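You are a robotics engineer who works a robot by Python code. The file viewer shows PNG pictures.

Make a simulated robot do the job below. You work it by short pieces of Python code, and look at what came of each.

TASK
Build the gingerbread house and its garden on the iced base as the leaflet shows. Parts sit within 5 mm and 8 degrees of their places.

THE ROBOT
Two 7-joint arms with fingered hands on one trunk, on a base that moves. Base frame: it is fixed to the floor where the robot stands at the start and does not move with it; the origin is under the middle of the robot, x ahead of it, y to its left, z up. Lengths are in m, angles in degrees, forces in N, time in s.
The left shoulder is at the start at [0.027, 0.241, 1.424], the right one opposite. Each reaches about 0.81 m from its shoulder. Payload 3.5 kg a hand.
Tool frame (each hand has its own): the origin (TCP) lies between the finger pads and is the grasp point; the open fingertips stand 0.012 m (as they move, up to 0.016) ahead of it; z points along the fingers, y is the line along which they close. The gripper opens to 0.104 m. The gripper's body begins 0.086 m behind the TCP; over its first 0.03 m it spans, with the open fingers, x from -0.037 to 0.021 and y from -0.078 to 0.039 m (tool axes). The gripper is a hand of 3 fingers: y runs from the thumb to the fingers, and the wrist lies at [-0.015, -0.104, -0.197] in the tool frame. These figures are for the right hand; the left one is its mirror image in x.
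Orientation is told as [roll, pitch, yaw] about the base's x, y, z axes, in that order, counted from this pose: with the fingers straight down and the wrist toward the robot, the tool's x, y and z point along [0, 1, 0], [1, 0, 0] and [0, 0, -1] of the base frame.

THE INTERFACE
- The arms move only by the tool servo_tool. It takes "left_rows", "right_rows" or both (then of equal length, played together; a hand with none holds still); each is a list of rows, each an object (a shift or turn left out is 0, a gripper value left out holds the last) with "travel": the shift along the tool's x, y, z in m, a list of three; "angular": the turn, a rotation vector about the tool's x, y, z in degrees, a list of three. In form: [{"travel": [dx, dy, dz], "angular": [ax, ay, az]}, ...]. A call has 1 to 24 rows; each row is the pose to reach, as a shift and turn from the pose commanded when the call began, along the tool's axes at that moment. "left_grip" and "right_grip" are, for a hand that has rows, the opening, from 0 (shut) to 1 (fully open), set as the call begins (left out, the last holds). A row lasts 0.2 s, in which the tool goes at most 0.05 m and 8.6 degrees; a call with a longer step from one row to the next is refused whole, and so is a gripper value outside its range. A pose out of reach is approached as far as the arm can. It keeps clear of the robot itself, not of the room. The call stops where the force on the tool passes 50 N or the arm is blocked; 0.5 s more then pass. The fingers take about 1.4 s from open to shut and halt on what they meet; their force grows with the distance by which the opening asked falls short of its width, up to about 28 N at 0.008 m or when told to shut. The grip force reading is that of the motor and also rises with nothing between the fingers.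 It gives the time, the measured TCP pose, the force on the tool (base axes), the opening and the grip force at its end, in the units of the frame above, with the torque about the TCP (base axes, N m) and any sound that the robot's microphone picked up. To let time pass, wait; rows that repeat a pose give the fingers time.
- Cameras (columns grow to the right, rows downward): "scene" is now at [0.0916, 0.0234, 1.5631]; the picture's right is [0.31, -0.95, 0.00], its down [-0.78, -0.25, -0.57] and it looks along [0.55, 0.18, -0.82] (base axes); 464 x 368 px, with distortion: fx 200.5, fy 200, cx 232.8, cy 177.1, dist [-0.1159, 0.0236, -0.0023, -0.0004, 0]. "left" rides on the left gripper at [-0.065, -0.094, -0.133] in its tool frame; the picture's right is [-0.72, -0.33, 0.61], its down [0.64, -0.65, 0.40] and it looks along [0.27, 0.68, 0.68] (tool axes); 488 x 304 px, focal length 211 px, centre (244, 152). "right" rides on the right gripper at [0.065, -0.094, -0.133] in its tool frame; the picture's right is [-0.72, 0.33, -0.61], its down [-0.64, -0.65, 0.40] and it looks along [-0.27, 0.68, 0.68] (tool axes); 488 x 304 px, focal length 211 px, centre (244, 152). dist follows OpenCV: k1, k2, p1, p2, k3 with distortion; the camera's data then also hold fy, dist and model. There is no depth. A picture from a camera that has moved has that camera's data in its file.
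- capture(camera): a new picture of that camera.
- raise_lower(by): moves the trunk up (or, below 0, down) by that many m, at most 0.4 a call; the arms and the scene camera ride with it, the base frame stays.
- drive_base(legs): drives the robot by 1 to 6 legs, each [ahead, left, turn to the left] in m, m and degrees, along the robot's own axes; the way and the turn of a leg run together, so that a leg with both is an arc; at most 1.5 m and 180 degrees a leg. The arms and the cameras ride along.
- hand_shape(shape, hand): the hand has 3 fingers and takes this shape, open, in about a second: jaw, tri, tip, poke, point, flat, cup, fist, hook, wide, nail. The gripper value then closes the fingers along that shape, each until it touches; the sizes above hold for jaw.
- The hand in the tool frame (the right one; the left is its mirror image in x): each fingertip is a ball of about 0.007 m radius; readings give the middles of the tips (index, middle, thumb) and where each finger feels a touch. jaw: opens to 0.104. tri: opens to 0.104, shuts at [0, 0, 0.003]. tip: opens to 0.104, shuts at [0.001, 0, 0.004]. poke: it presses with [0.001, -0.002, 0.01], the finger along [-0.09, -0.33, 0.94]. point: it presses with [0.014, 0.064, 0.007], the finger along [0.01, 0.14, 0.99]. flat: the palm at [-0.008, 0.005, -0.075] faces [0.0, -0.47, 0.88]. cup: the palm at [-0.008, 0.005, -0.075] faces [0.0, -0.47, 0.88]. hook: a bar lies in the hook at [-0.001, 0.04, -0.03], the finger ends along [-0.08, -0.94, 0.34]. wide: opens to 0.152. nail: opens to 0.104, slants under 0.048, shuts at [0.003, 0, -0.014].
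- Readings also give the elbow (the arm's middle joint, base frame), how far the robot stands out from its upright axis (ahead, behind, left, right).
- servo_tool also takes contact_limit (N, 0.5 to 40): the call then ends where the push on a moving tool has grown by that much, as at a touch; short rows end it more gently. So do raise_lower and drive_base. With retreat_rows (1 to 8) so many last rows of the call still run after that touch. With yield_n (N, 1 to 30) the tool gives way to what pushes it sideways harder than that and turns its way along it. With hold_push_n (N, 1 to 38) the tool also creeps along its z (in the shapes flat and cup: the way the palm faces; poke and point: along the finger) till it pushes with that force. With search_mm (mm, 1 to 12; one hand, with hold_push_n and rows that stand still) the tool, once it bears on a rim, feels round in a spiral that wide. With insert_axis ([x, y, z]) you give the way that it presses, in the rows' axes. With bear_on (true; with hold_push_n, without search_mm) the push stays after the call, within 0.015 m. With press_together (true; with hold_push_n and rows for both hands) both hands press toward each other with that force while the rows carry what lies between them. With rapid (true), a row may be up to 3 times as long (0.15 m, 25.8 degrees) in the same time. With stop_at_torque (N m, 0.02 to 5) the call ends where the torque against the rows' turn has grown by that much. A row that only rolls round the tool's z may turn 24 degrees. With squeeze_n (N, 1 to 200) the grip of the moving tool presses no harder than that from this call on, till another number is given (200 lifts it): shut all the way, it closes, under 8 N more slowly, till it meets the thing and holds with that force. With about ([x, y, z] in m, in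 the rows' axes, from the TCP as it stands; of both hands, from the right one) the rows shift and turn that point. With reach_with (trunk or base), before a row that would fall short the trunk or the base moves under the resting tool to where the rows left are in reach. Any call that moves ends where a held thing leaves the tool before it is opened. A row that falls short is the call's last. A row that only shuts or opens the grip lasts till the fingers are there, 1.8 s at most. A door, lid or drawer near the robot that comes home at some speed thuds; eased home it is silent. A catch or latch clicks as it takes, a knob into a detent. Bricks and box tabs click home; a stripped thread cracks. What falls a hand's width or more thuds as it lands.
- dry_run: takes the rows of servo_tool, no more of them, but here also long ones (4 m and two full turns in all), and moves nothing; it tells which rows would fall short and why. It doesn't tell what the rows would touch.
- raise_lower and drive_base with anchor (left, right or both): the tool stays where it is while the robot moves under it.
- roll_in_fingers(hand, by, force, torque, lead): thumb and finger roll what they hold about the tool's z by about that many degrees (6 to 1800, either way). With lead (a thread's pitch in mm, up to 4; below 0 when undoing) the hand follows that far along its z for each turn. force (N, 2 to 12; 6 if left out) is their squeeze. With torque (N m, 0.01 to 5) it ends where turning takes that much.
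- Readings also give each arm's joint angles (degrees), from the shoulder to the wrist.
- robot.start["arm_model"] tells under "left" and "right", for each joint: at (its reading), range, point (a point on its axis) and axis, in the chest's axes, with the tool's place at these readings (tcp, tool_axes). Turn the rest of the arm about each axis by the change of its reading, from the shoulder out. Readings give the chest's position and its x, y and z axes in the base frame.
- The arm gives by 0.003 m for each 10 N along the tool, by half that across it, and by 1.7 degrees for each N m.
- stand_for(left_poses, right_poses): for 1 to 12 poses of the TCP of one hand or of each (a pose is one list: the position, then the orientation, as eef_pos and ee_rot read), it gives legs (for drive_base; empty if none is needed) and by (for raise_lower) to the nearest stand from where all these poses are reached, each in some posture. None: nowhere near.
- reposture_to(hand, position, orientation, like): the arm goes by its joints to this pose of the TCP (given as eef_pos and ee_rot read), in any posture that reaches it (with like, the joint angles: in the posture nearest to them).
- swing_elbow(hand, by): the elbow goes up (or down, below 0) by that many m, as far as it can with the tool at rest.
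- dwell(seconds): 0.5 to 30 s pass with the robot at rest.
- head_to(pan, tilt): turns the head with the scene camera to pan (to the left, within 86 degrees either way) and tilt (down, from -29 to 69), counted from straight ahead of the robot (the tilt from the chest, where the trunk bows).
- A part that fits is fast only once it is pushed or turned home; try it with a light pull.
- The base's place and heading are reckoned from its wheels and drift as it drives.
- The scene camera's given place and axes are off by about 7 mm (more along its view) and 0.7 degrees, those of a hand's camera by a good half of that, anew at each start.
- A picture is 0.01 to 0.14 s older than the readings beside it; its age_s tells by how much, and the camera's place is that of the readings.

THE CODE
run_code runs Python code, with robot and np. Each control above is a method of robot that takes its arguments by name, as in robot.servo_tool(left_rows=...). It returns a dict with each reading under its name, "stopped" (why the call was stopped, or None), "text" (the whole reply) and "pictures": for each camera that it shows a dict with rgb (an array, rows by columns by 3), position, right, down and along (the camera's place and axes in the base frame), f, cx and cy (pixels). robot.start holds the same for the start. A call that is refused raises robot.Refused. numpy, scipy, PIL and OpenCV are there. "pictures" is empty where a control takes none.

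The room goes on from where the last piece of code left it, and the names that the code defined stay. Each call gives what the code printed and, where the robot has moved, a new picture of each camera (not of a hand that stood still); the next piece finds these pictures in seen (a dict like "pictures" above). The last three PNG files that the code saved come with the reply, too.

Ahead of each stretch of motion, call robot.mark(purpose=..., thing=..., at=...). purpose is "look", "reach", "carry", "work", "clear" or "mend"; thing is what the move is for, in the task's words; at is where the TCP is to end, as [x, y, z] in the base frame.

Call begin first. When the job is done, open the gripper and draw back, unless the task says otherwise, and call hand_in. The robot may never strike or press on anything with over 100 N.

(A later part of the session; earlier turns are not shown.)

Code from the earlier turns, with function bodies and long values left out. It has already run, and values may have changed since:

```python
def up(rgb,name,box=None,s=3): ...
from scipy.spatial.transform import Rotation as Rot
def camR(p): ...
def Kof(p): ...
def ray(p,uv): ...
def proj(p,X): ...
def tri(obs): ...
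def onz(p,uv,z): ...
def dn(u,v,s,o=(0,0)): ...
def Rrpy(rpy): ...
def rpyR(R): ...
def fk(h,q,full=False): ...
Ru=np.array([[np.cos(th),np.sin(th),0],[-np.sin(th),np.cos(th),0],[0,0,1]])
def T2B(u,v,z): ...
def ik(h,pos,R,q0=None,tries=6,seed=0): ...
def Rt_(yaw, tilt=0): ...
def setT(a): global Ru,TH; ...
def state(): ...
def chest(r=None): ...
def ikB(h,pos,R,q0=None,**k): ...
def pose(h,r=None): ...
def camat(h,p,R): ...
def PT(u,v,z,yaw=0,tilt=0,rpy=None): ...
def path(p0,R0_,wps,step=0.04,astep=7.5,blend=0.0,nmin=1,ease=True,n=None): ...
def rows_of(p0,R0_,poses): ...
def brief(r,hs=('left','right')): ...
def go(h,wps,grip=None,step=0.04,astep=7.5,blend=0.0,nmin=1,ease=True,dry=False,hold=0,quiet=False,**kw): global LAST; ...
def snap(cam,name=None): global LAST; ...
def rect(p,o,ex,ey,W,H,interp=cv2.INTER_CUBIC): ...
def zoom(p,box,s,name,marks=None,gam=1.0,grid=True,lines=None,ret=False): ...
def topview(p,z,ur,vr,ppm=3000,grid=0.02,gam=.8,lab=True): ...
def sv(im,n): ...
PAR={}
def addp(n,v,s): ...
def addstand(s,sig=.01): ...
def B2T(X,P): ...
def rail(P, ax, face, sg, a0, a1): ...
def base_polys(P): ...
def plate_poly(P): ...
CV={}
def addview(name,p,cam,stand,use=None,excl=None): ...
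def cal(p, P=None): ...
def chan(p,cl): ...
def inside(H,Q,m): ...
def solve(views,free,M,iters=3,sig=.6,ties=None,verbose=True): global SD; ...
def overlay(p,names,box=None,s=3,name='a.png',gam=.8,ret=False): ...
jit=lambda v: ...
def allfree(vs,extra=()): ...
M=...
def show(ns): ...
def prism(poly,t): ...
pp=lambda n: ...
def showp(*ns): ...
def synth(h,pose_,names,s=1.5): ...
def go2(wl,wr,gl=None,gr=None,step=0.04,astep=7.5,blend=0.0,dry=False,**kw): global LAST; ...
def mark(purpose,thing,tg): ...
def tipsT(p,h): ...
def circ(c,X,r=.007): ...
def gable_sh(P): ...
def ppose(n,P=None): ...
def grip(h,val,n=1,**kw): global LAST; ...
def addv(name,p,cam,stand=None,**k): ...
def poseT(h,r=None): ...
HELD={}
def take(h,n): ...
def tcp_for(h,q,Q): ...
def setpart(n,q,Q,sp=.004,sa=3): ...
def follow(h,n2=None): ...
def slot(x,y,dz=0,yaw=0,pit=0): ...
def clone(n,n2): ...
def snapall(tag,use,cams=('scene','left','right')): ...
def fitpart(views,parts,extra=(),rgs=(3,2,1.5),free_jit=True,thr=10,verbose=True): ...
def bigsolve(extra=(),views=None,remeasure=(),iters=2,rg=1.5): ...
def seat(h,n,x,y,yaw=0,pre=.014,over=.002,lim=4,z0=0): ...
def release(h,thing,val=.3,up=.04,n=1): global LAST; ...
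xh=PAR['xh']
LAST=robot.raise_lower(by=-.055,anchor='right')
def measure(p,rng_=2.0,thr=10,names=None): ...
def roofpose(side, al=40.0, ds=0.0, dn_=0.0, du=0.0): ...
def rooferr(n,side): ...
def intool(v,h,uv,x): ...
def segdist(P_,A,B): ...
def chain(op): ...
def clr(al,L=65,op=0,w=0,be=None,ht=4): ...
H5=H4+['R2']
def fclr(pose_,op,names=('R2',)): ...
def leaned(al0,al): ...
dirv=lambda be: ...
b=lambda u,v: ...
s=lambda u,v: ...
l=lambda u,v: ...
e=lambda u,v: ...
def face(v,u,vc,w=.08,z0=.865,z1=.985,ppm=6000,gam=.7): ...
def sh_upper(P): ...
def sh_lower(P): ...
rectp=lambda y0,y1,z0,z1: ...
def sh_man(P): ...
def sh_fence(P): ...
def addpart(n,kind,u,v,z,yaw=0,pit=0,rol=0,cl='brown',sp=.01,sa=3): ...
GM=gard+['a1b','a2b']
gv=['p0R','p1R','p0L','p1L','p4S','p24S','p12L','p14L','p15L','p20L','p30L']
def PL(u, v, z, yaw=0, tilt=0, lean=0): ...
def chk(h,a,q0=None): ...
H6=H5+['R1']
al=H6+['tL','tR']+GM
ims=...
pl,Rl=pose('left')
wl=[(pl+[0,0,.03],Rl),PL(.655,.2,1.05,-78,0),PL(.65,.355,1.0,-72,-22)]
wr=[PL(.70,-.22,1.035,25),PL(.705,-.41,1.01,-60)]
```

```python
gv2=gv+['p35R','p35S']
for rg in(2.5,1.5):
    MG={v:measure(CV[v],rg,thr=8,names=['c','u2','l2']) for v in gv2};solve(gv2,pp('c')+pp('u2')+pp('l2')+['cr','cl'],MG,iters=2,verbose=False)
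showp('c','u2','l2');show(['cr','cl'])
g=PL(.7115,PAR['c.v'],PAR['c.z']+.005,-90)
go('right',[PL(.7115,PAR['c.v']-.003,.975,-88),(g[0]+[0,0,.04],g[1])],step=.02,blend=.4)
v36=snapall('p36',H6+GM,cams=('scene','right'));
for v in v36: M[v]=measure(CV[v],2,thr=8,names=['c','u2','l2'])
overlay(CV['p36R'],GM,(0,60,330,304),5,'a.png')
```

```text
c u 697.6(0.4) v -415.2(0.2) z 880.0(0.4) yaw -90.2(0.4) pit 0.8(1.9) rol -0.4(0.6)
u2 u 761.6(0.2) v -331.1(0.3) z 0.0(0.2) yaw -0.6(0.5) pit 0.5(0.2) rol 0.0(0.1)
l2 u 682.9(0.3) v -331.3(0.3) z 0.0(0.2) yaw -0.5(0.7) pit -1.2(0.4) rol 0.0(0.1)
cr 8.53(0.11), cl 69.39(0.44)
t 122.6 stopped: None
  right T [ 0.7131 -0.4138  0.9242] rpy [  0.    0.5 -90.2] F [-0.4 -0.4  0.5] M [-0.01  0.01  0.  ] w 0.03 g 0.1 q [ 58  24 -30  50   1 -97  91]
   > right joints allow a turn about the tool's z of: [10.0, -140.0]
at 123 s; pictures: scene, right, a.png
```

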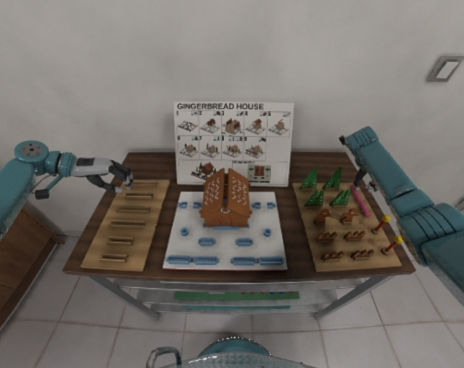

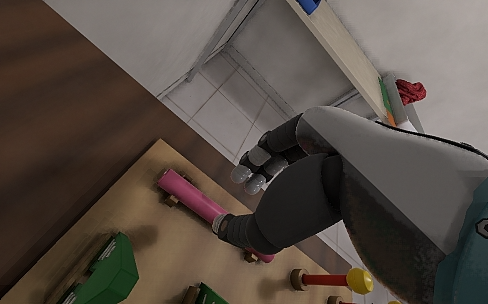

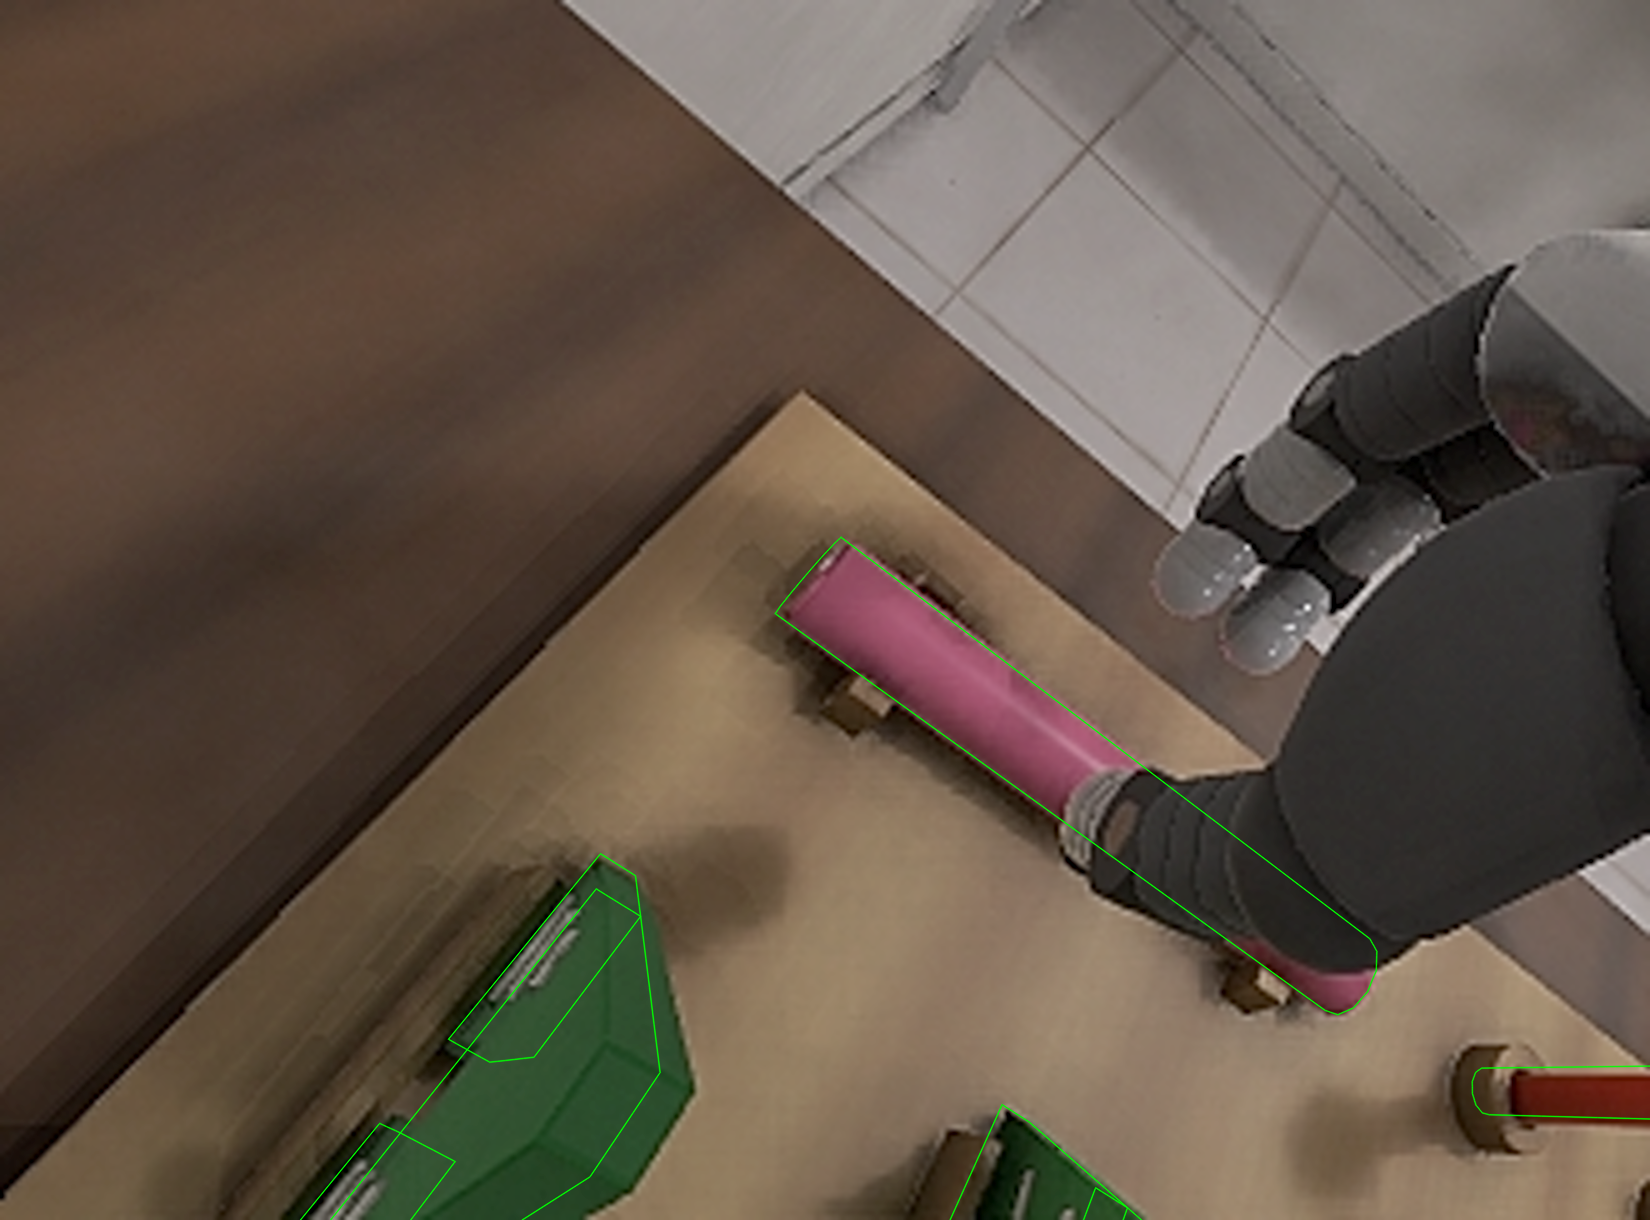

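```python
g=PL(.7115,-.4152,.8850,-90)
go('right',[(g[0]+[0,0,.028],g[1]),g],step=.008,ease=False,contact_limit=4,quiet=True);assert not LAST['stopped']
grip('right',0,squeeze_n=8)
take('right','c')
p,R=pose('right')
def candyslot(dz=0,yaw=90): return slot(xh+.0005,-.0005,.1305+dz,yaw)
hov=tcp_for('right',*candyslot(.03))
wps=[(p+[0,0,.125],R),PL(.70,-.33,1.03,-45),PL(.68,-.2,1.045,15),PL(.65,-.04,1.05,75),hov]
print(rpyR(Ru@hov[1]),Ru@hov[0]);go('right',wps,dry=True)
```

```text
t 125.9 stopped: None
  right T [ 0.711  -0.4168  0.8855] rpy [  0.    0.  -90.2] F [-0.5  1.2  1.9] M [0.03 0.01 0.03] w 0.0114 g 8.0 q [ 57  22 -30  44   0 -91  94]
   > left_mean force: [-0.12, -0.08, 0.01]
   > right_mean force: [-0.14, 0.06, 0.25]
   > right_touch: [[0.0062, 0.0072, 0.0059], [-0.0106, 0.0077, 0.0068], [-0.0001, -0.008, 0.0053]]
   > right joints allow a turn about the tool's z of: [10.0, -130.0]
  tips [[0.0066, 0.0135, 0.0048], [-0.0105, 0.0128, 0.0036], [0.0003, -0.0127, 0.0042]]
in hand [-0.0134 -0.0016  0.0055]
[ 0.3963 -0.7943 89.652 ] [0.6427 0.0583 1.0389]
29 every row is in reach
right fingertips at the last pose, as now bent (base frame): [[0.588, 0.249, 1.033], [0.604, 0.254, 1.033], [0.601, 0.226, 1.033]]
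at 126 s; pictures: scene, right
```

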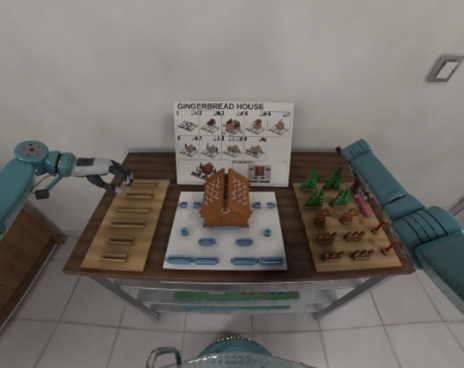

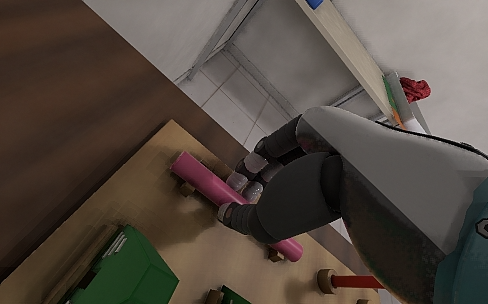

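```python
mark('carry','ridge candy',tcp_for('right',*candyslot(.005)))
go('right',[(p+[0,0,.015],R),(p+[0,0,.05],R)],step=.012,ease=True)
clone('c','ch');follow('right','ch');showp('ch')
v37=snapall('p37',['ch','u2','l2','a1','a1b'],cams=('scene','right'));fitpart(v37,['ch'],free_jit=False);take('right','ch')
overlay(CV['p37R'],['ch'],(120,100,330,304),5,'a.png')
```

```text
t 127.2 stopped: stopped in row 4 (right hand): the held thing left the tool; the commanded pose is now the measured one
  right T [ 0.7106 -0.4176  0.9021] rpy [ -0.1   0.  -90.2] F [-0.9 -0.2  0.5] M [-0.03 -0.04  0.01] w 0.0 g 2.6 q [ 56  23 -30  48   0 -94  92]
   > right joints allow a turn about the tool's z of: [10.0, -130.0]
   > stopped in row 4 (right hand): the held thing left the tool; the commanded pose is now the measured one
ch u 697.2(0.0) v -416.0(0.0) z 896.6(0.0) yaw -90.2(0.0) pit 0.8(0.0) rol -0.5(0.0)
{'p37S': {'u2': 14, 'l2': 12, 'a1': 7, 'a1b': 2}, 'p37R': {'u2': 30, 'l2': 12, 'a1': 12, 'a1b': 1, 'ch': 3}}
ch u 697.6(0.6) v -415.9(4.0) z 896.5(4.0) yaw -90.3(3.0) pit 0.8(3.0) rol -0.5(3.0)
in hand [-0.013  -0.0017  0.0056]
at 127 s; pictures: scene, right, a.png
```

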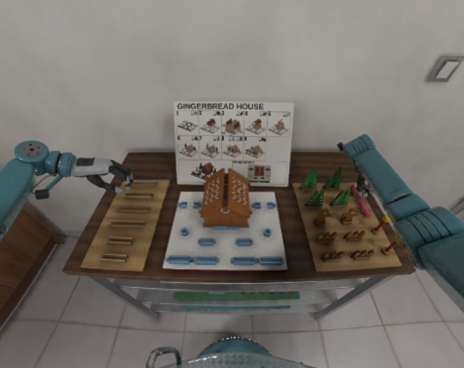

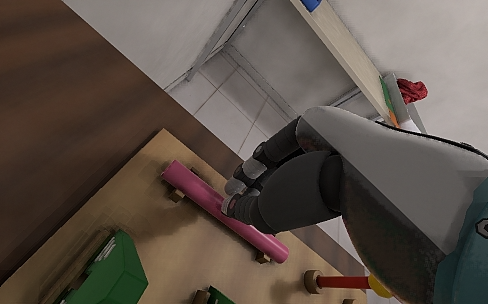

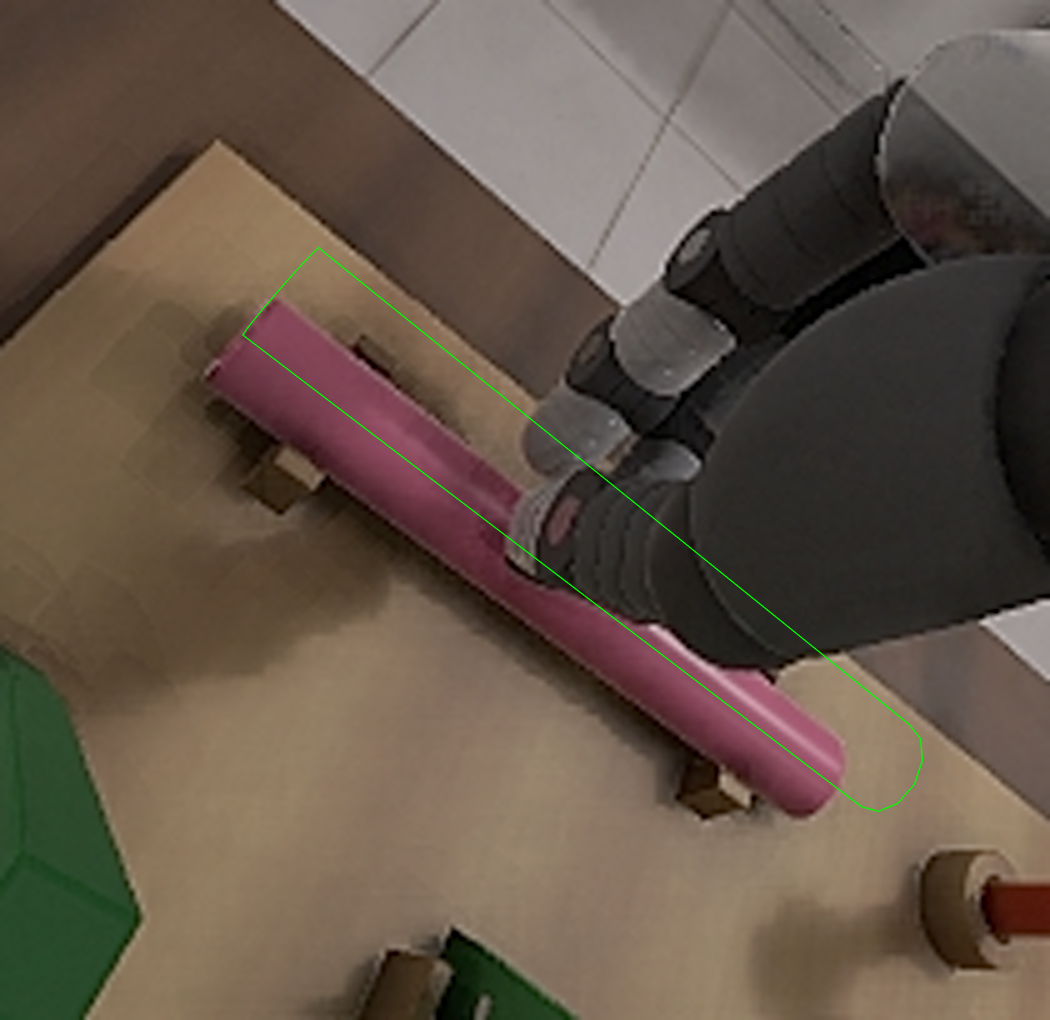

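```python
HELD.pop('right')
setpart('ch',*ppose('c'));fitpart(v37,['ch'],free_jit=False)
p,R=pose('right');g=PL(.7085,PAR['ch.v'],.878,-90)
mark('mend','ridge candy',g)
go('right',PL(.7085,PAR['ch.v'],.900,-90),grip=.3,nmin=3,step=.002,ease=False,quiet=True)
go('right',g,step=.002,ease=False,contact_limit=2.5)
print(LAST['right_fingertips'])
```

```text
{'p37S': {'u2': 14, 'l2': 12, 'a1': 7, 'a1b': 2, 'ch': 20}, 'p37R': {'u2': 30, 'l2': 12, 'a1': 12, 'a1b': 1, 'ch': 84}}
ch u 696.9(0.3) v -414.8(0.7) z 879.7(1.2) yaw -89.4(0.6) pit 0.8(3.0) rol 1.3(1.1)
t 131.4 stopped: stopped in row 12 (right hand): the force on the tool changed by as much as was asked; the commanded pose now lies on the row's line, as far along as the tool got
  right T [ 0.7071 -0.4162  0.88  ] rpy [ -0.   -0.2 -89.9] F [ 0.5 -0.2  1.4] M [-0.01  0.01 -0.01] w 0.0315 g 0.1 q [ 55  22 -30  45  -1 -91  94]
   > right_touch: [[0.0099, 0.0245, 0.0126], -, -]
   > right joints allow a turn about the tool's z of: [10.0, -130.0]
   > stopped in row 12 (right hand): the force on the tool changed by as much as was asked; the commanded pose now lies on the row's line, as far along as the tool got
[[0.0058, 0.0232, 0.0034], [-0.0108, 0.0219, 0.0043], [-0.0004, -0.0238, 0.0029]]
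at 131 s; pictures: scene, right
```

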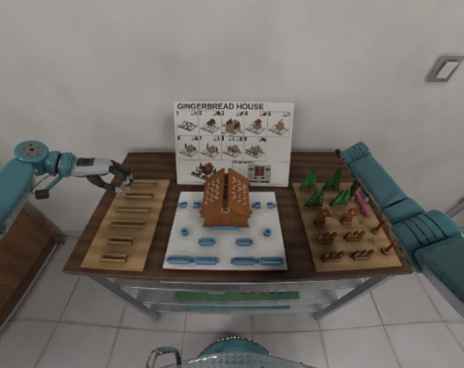

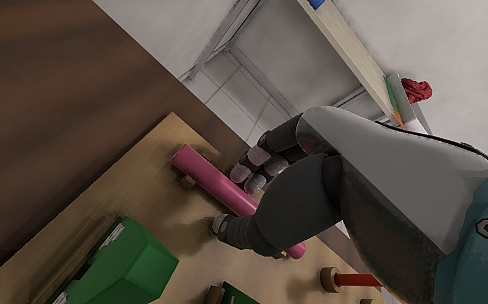

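```python
grip('right',0,squeeze_n=7)
take('right','ch');p,R=pose('right')
mark('carry','ridge candy',tcp_for('right',*candyslot(.005)))
go('right',(p+[0,0,.03],R),step=.008,ease=False);print(LAST['right_fingertips'])
clone('ch','ci');follow('right','ci');showp('ci')
v38=snapall('p38',['ci','u2','l2','a1','a1b'],cams=('scene','right'));fitpart(v38,['ci'],free_jit=False,rgs=(5,3,2));take('right','ci')
overlay(CV['p38R'],['ci'],(120,100,330,304),5,'a.png')
```

```text
t 132.8 stopped: None
  right T [ 0.7077 -0.4168  0.8799] rpy [ -0.   -0.2 -89.9] F [ 0.1 -4.2  0.8] M [-0.01  0.    0.  ] w 0.0132 g 6.9 q [ 55  22 -30  45  -1 -91  94]
   > left_mean force: [0.07, -0.05, -0.02]
   > right_mean force: [0.23, -1.22, 0.96]
   > right_touch: [[0.0068, 0.0086, 0.0051], [-0.011, 0.0089, 0.0028], [0.0002, -0.0097, 0.0034]]
   > right joints allow a turn about the tool's z of: [10.0, -130.0]
  tips [[0.0074, 0.0132, 0.004], [-0.0108, 0.0127, 0.0042], [-0.0001, -0.0146, 0.0033]]
in hand [-0.0107 -0.002   0.0002]
t 133.9 stopped: None
  right T [ 0.7079 -0.4163  0.9111] rpy [  0.1  -0.1 -89.8] F [-0.2 -0.4 -0.8] M [ 0.    0.01 -0.01] w 0.0153 g 6.7 q [ 55  24 -29  51   0 -96  92]
   > right_touch: [[0.0059, 0.0078, 0.0037], [-0.0103, 0.0073, 0.0034], [-0.0005, -0.0111, 0.0032]]
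   > right joints allow a turn about the tool's z of: [10.0, -140.0]
[[0.0057, 0.0119, 0.005], [-0.0117, 0.0133, 0.0028], [0.0, -0.0157, 0.0027]]
ci u 697.2(0.0) v -414.4(0.0) z 910.8(0.0) yaw -89.3(0.0) pit 0.9(0.0) rol 1.4(0.0)
{'p38S': {'u2': 16, 'l2': 12, 'a1': 9, 'a1b': 2, 'ci': 18}, 'p38R': {'u2': 25, 'l2': 11, 'a1': 37, 'a1b': 6, 'ci': 70}}
ci u 696.2(0.3) v -412.1(0.6) z 911.5(1.0) yaw -88.5(0.6) pit 0.7(2.9) rol 2.1(0.9)
in hand [-0.0117 -0.0042 -0.0005]
at 134 s; pictures: scene, right, a.png
```

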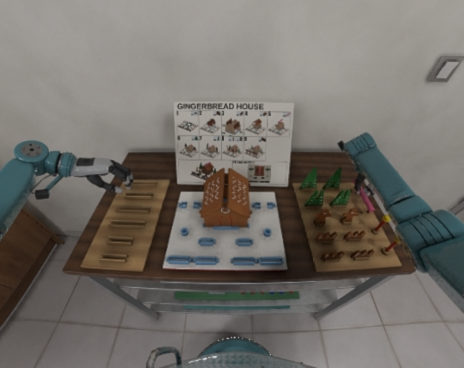

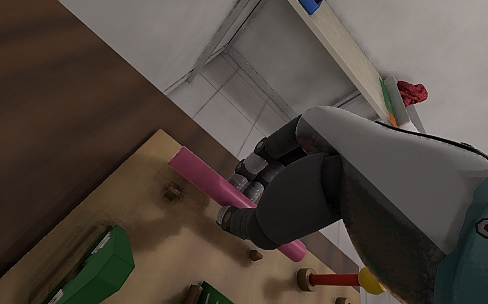

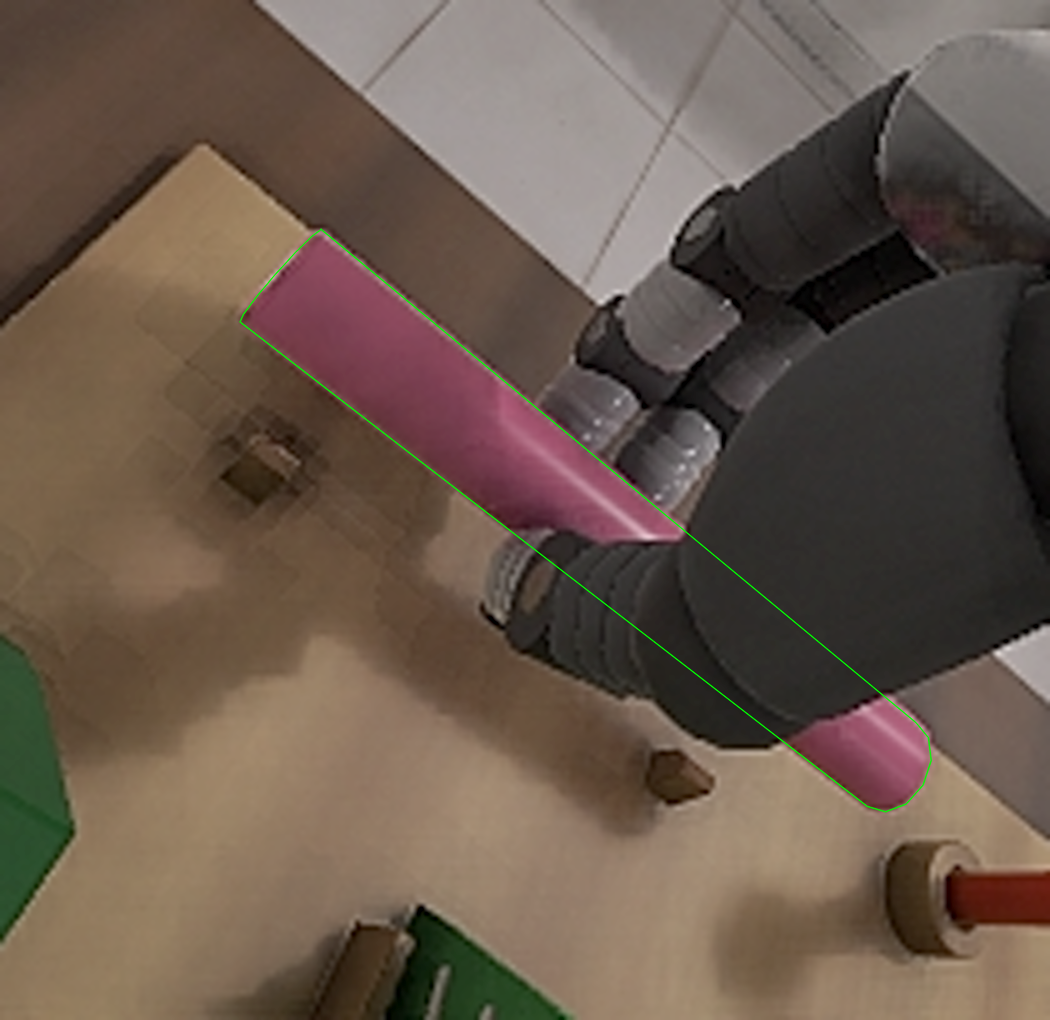

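```python
n,t,A=HELD['right'];HELD['right']=(n,np.array([t[0],-.002,.003]),A)
p,R=pose('right');hov=tcp_for('right',*candyslot(.028))
wps=[(p+[0,0,.10],R),PL(.70,-.33,1.03,-45),PL(.68,-.2,1.045,15),PL(.65,-.04,1.05,75),hov]
go('right',wps,step=.033,astep=8,blend=.6)
clone('ci','cj');follow('right','cj');showp('cj')
v39=snapall('p39',H6+['cj']);fitpart(v39,['cj'],rgs=(5,3,2),extra=['cr','cl']);show(['cr','cl']);take('right','cj');print(candyslot(.028)[0])
for v in v39: show(jit(v))
overlay(CV['p39R'],['cj','R1','R2'],(100,80,350,304),5,'a.png');overlay(CV['p39L'],['cj','R1','R2'],(200,0,400,150),7,'b.png');overlay(CV['p39S'],['cj','R1','R2'],(180,145,280,245),9,'c.png')
```

```text
t 140.3 stopped: None
  right T [0.6426 0.0596 1.0339] rpy [-1.8 -0.9 88.4] F [0.1 0.5 0.2] M [ 0.   -0.05  0.01] w 0.0132 g 6.3 q [ 65   6 -47  73  70 -83 -40]
   > right_touch: [[0.0059, 0.0083, 0.0041], [-0.01, 0.008, 0.0036], [-0.0005, -0.0097, 0.0031]]
   > right joints allow a turn about the tool's z of: [170.0, -40.0]
cj u 654.3(0.0) v 57.4(0.0) z 1031.2(0.0) yaw 89.6(0.0) pit -0.1(0.0) rol 0.2(0.0)
{'p39S': {'rails': 152, 'plate': 118, 'G2b': 2, 'G1c': 15, 'R2': 15, 'R1': 15, 'cj': 24}, 'p39L': {'rails': 256, 'plate': 173, 'G2b': 12, 'G1c': 3, 'R2': 32, 'R1': 21, 'cj': 51}, 'p39R': {'rails': 369, 'plate': 166, 'G1c': 11, 'R2': 96, 'R1': 15, 'cj': 65}}
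cj u 654.5(0.4) v 57.7(0.3) z 1030.6(0.3) yaw 88.8(0.3) pit -0.2(3.0) rol 0.6(0.3)
cr 8.81(0.11), cl 69.35(0.37)
in hand [-0.0119 -0.0017  0.0036]
[0.656  0.0568 1.0313]
p39S_jt0 -0.17(0.49), p39S_jt1 0.06(0.50), p39S_jt2 -0.17(0.51), p39S_jr0 0.01(0.05), p39S_jr1 0.02(0.05), p39S_jr2 -0.00(0.06)
p39L_jt0 -0.71(0.39), p39L_jt1 -0.33(0.32), p39L_jt2 0.17(0.31), p39L_jr0 -0.01(0.05), p39L_jr1 0.00(0.05), p39L_jr2 -0.02(0.05)
p39R_jt0 -0.11(0.24), p39R_jt1 -0.44(0.26), p39R_jt2 -0.05(0.19), p39R_jr0 -0.03(0.04), p39R_jr1 -0.08(0.05), p39R_jr2 -0.01(0.05)
at 140 s; pictures: scene, right, a.png, b.png, c.png
```

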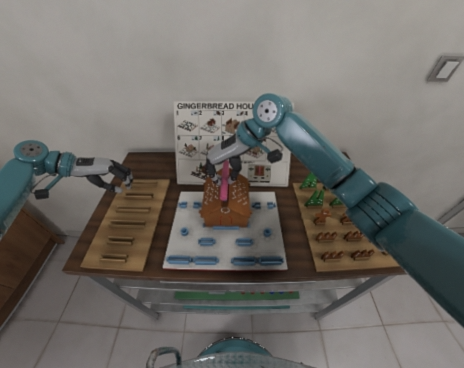

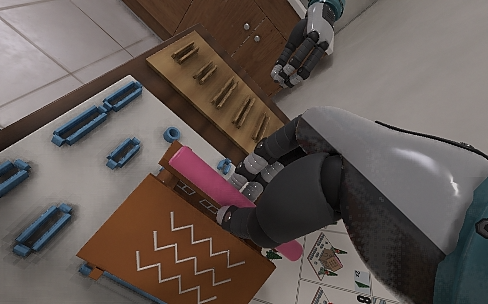

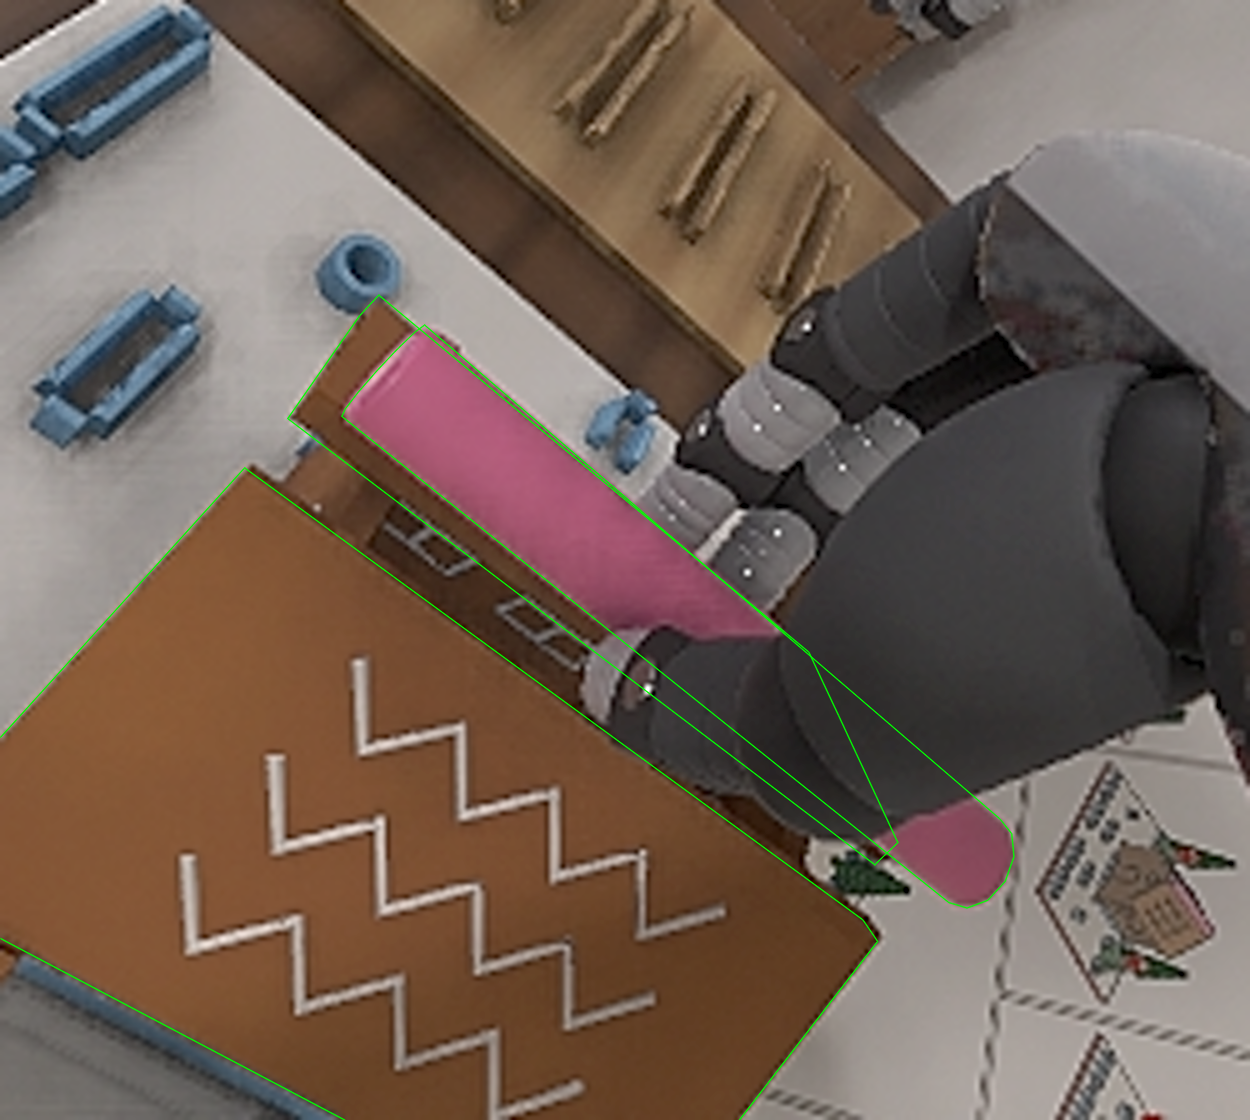

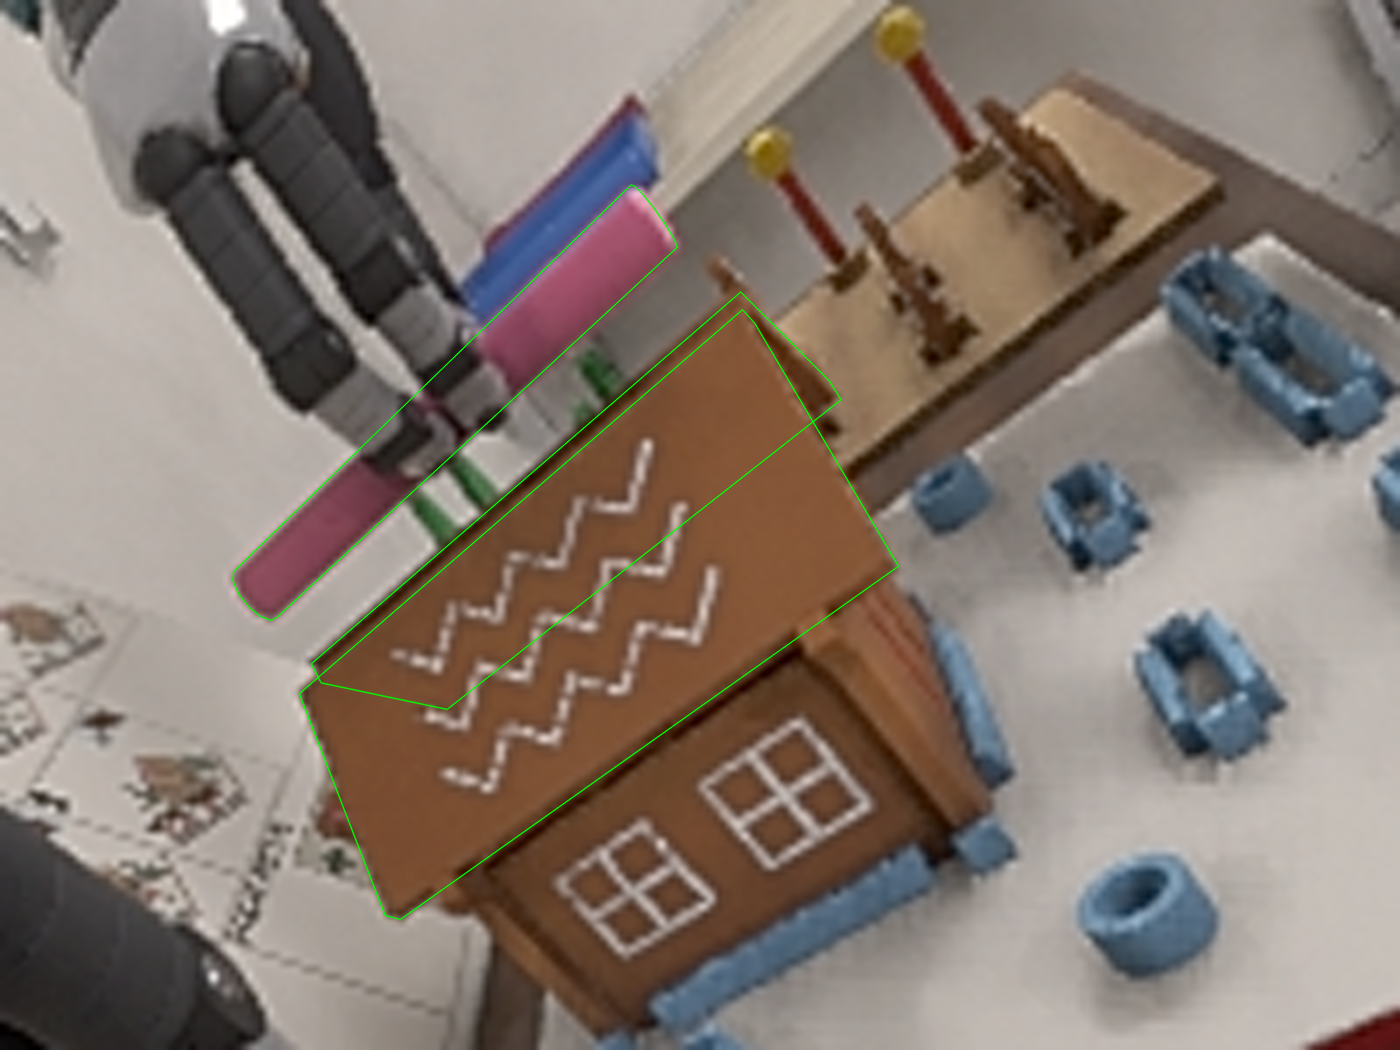

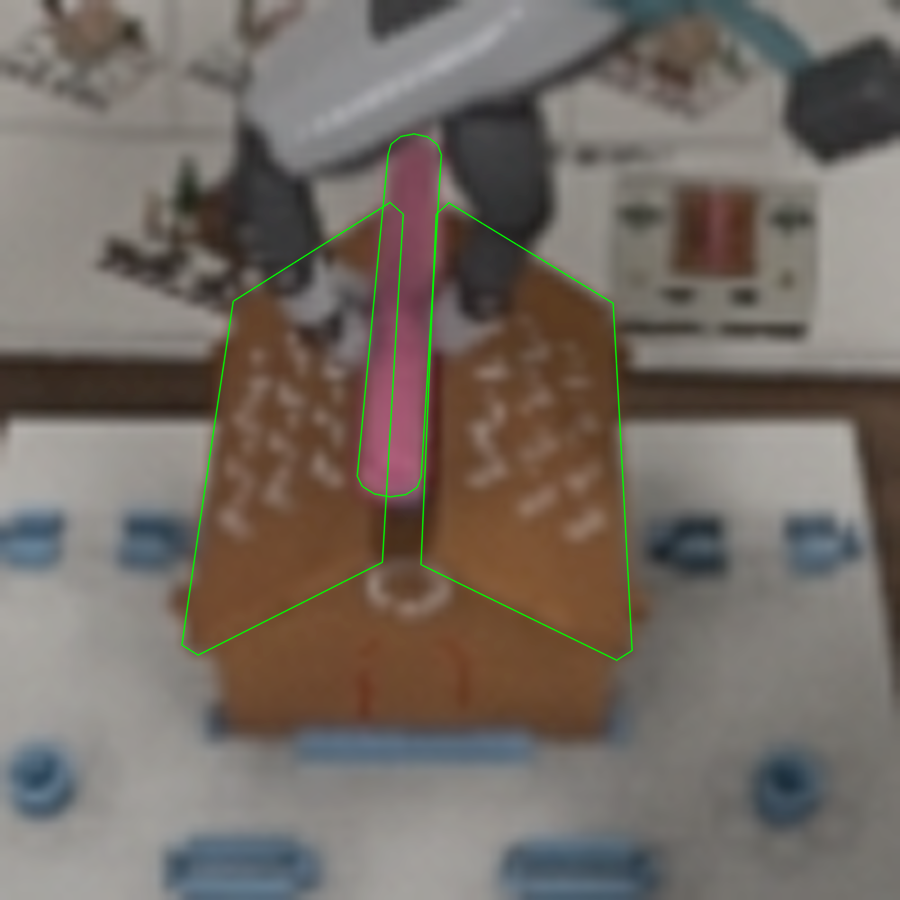

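```python
go('right',[tcp_for('right',*candyslot(.020)),tcp_for('right',*candyslot(.0065))],step=.003,ease=False,contact_limit=2.5)
clone('cj','ck');follow('right','ck');showp('ck')
v40=snapall('p40',H6+['ck']);fitpart(v40,['ck'],rgs=(3,2));take('right','ck');print(candyslot(0)[0])
zoom(CV['p40R'],(100,80,350,304),5,'a.png',gam=.8);zoom(CV['p40L'],(220,0,350,120),9,'b.png',gam=.8)
```

```text
t 142.2 stopped: None
  right T [0.6456 0.0596 1.0131] rpy [-2.4 -0.9 88.9] F [0.7 0.3 0.3] M [ 0.    0.01 -0.03] w 0.0137 g 7.2 q [ 64   6 -47  72  70 -81 -42]
   > right_touch: [[0.0058, 0.0084, 0.0037], [-0.0104, 0.0084, 0.004], [-0.0001, -0.0104, 0.0032]]
   > right joints allow a turn about the tool's z of: [130.0, -40.0]
ck u 657.6(0.0) v 57.7(0.0) z 1010.0(0.0) yaw 89.3(0.0) pit -0.2(0.0) rol -0.0(0.0)
{'p40S': {'rails': 150, 'plate': 118, 'G2b': 1, 'G1c': 15, 'R2': 13, 'R1': 15, 'ck': 24}, 'p40L': {'rails': 258, 'plate': 173, 'G2b': 12, 'G1c': 3, 'R2': 4, 'R1': 21, 'ck': 27}, 'p40R': {'rails': 362, 'plate': 177, 'G1c': 11, 'R2': 103, 'R1': 29, 'ck': 64}}
ck u 656.5(0.3) v 57.3(0.3) z 1010.7(0.3) yaw 88.7(0.3) pit 0.1(2.9) rol -0.8(0.4)
in hand [-0.0108 -0.0021  0.0028]
[0.656  0.0568 1.0033]
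at 142 s; pictures: scene, right, a.png, b.png
```

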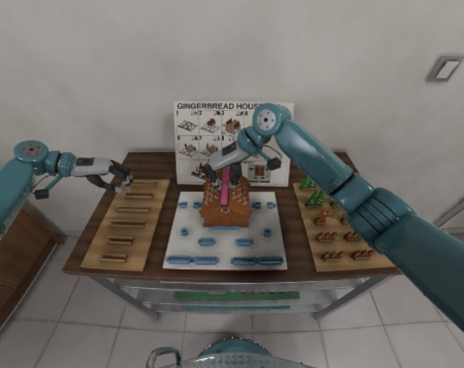

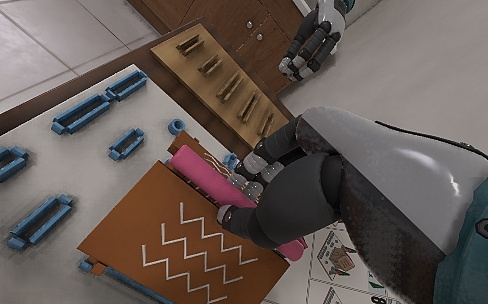

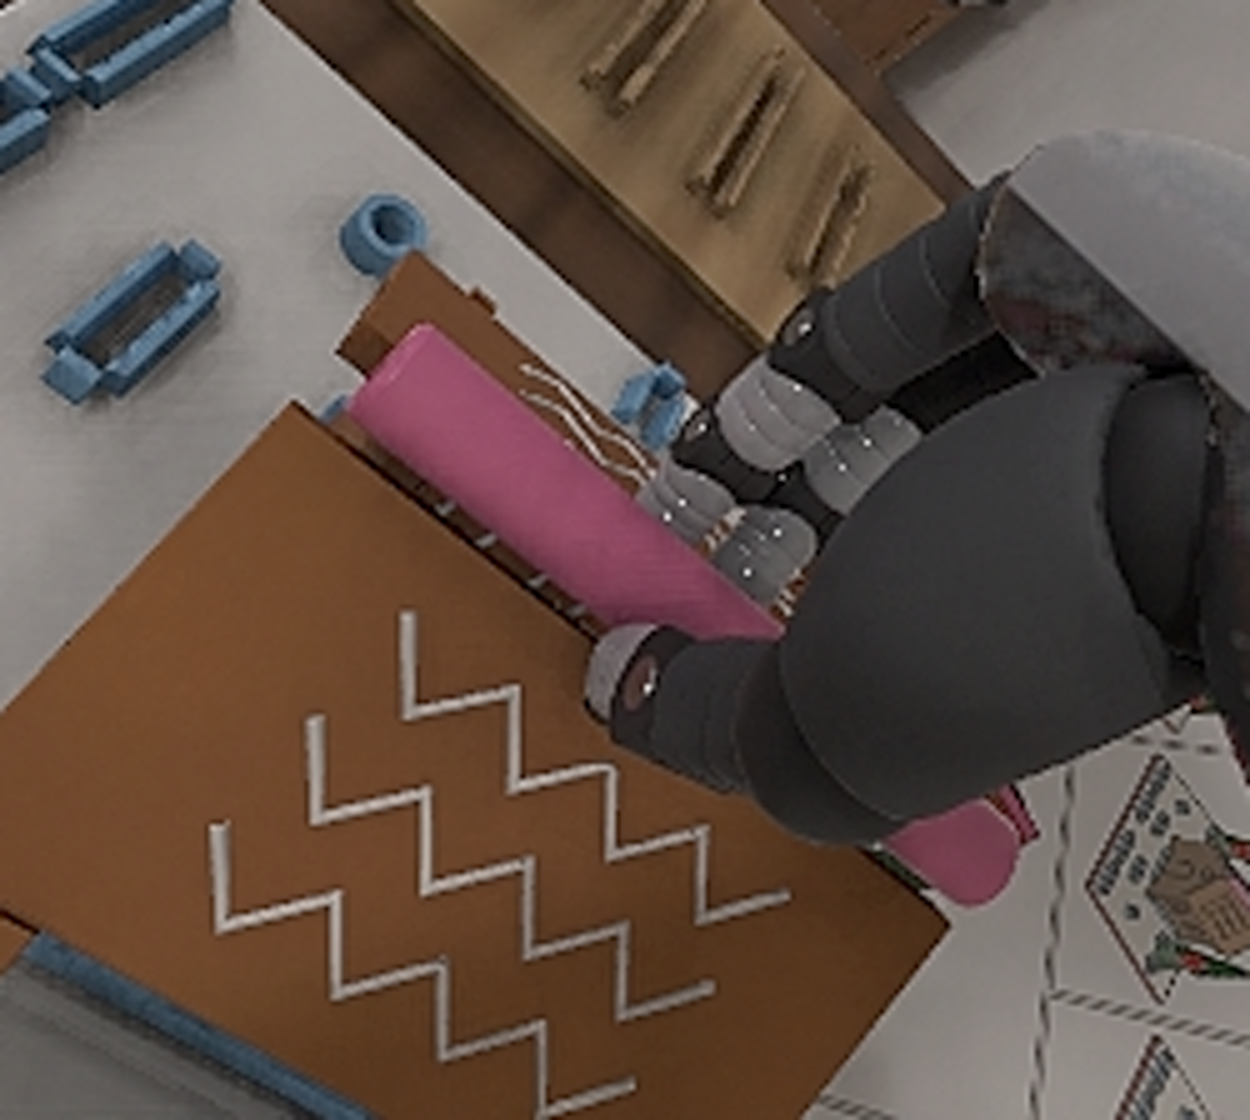

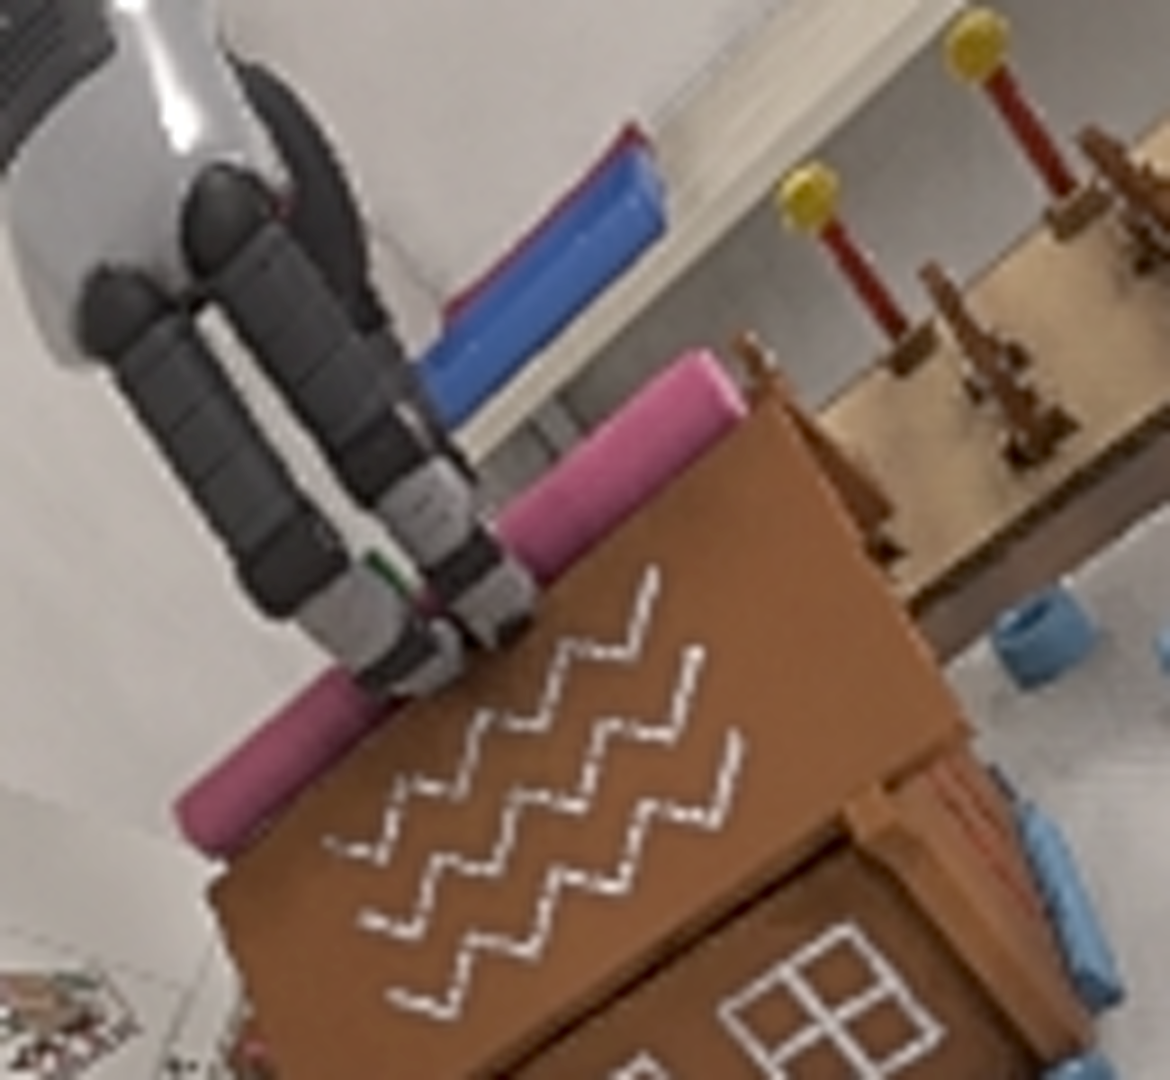

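```python
p,R=pose('right');mark('clear','ridge candy',(p+[0,0,.04],R))
go('right',(p+[0,0,-.002],R),step=.0007,ease=False,grip=.26,contact_limit=2.5);HELD.pop('right')
clone('ck','C');setpart('C',*candyslot(.001))
v41=snapall('p41',H6+['C']);fitpart(v41,['C','R1','R2','G1c'],rgs=(4,3,2));print(candyslot(0)[0]);rooferr('R1',1);rooferr('R2',-1)
overlay(CV['p41R'],['C','R1','R2'],(60,80,350,304),5,'a.png')
```

```text
t 143.8 stopped: None
  right T [0.6454 0.0589 1.0113] rpy [-2.4 -0.9 88.9] F [-0.4  0.2 -0.5] M [-0.02  0.01 -0.01] w 0.0288 g 0.1 q [ 64   6 -47  72  70 -81 -42]
   > right joints allow a turn about the tool's z of: [130.0, -40.0]
{'p41S': {'rails': 154, 'plate': 118, 'G2b': 1, 'G1c': 12, 'R2': 12, 'R1': 16, 'C': 24}, 'p41L': {'rails': 257, 'plate': 173, 'G2b': 11, 'G1c': 3, 'R2': 1, 'R1': 20, 'C': 27}, 'p41R': {'rails': 366, 'plate': 178, 'G1c': 12, 'R2': 96, 'R1': 29, 'C': 69}}
C u 656.9(0.3) v 56.6(0.3) z 1006.3(0.4) yaw 89.5(0.3) pit 0.5(2.9) rol 0.2(0.4)
R1 u 656.6(0.5) v 123.1(0.8) z 951.8(1.0) yaw -90.4(0.8) pit 50.0(0.5) rol 0.0(1.1)
R2 u 655.9(0.2) v -10.6(0.2) z 951.2(0.7) yaw -90.2(0.4) pit -50.3(0.5) rol -0.2(0.4)
G1c u 601.4(0.6) v 57.0(0.7) z 874.3(0.8) yaw -0.3(0.4) pit 0.1(0.5) rol 0.1(0.6)
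[0.656  0.0568 1.0033]
R1: off-slope 0.1  along ridge 0.2  up-slope 2.2 mm; rot about (normal, ridge, slope) [ 0.1  0.  -0. ]
R2: off-slope 1.0  along ridge 0.3  up-slope 0.3 mm; rot about (normal, ridge, slope) [-0.1 -0.3  0.1]
at 144 s; pictures: scene, right, a.png
```

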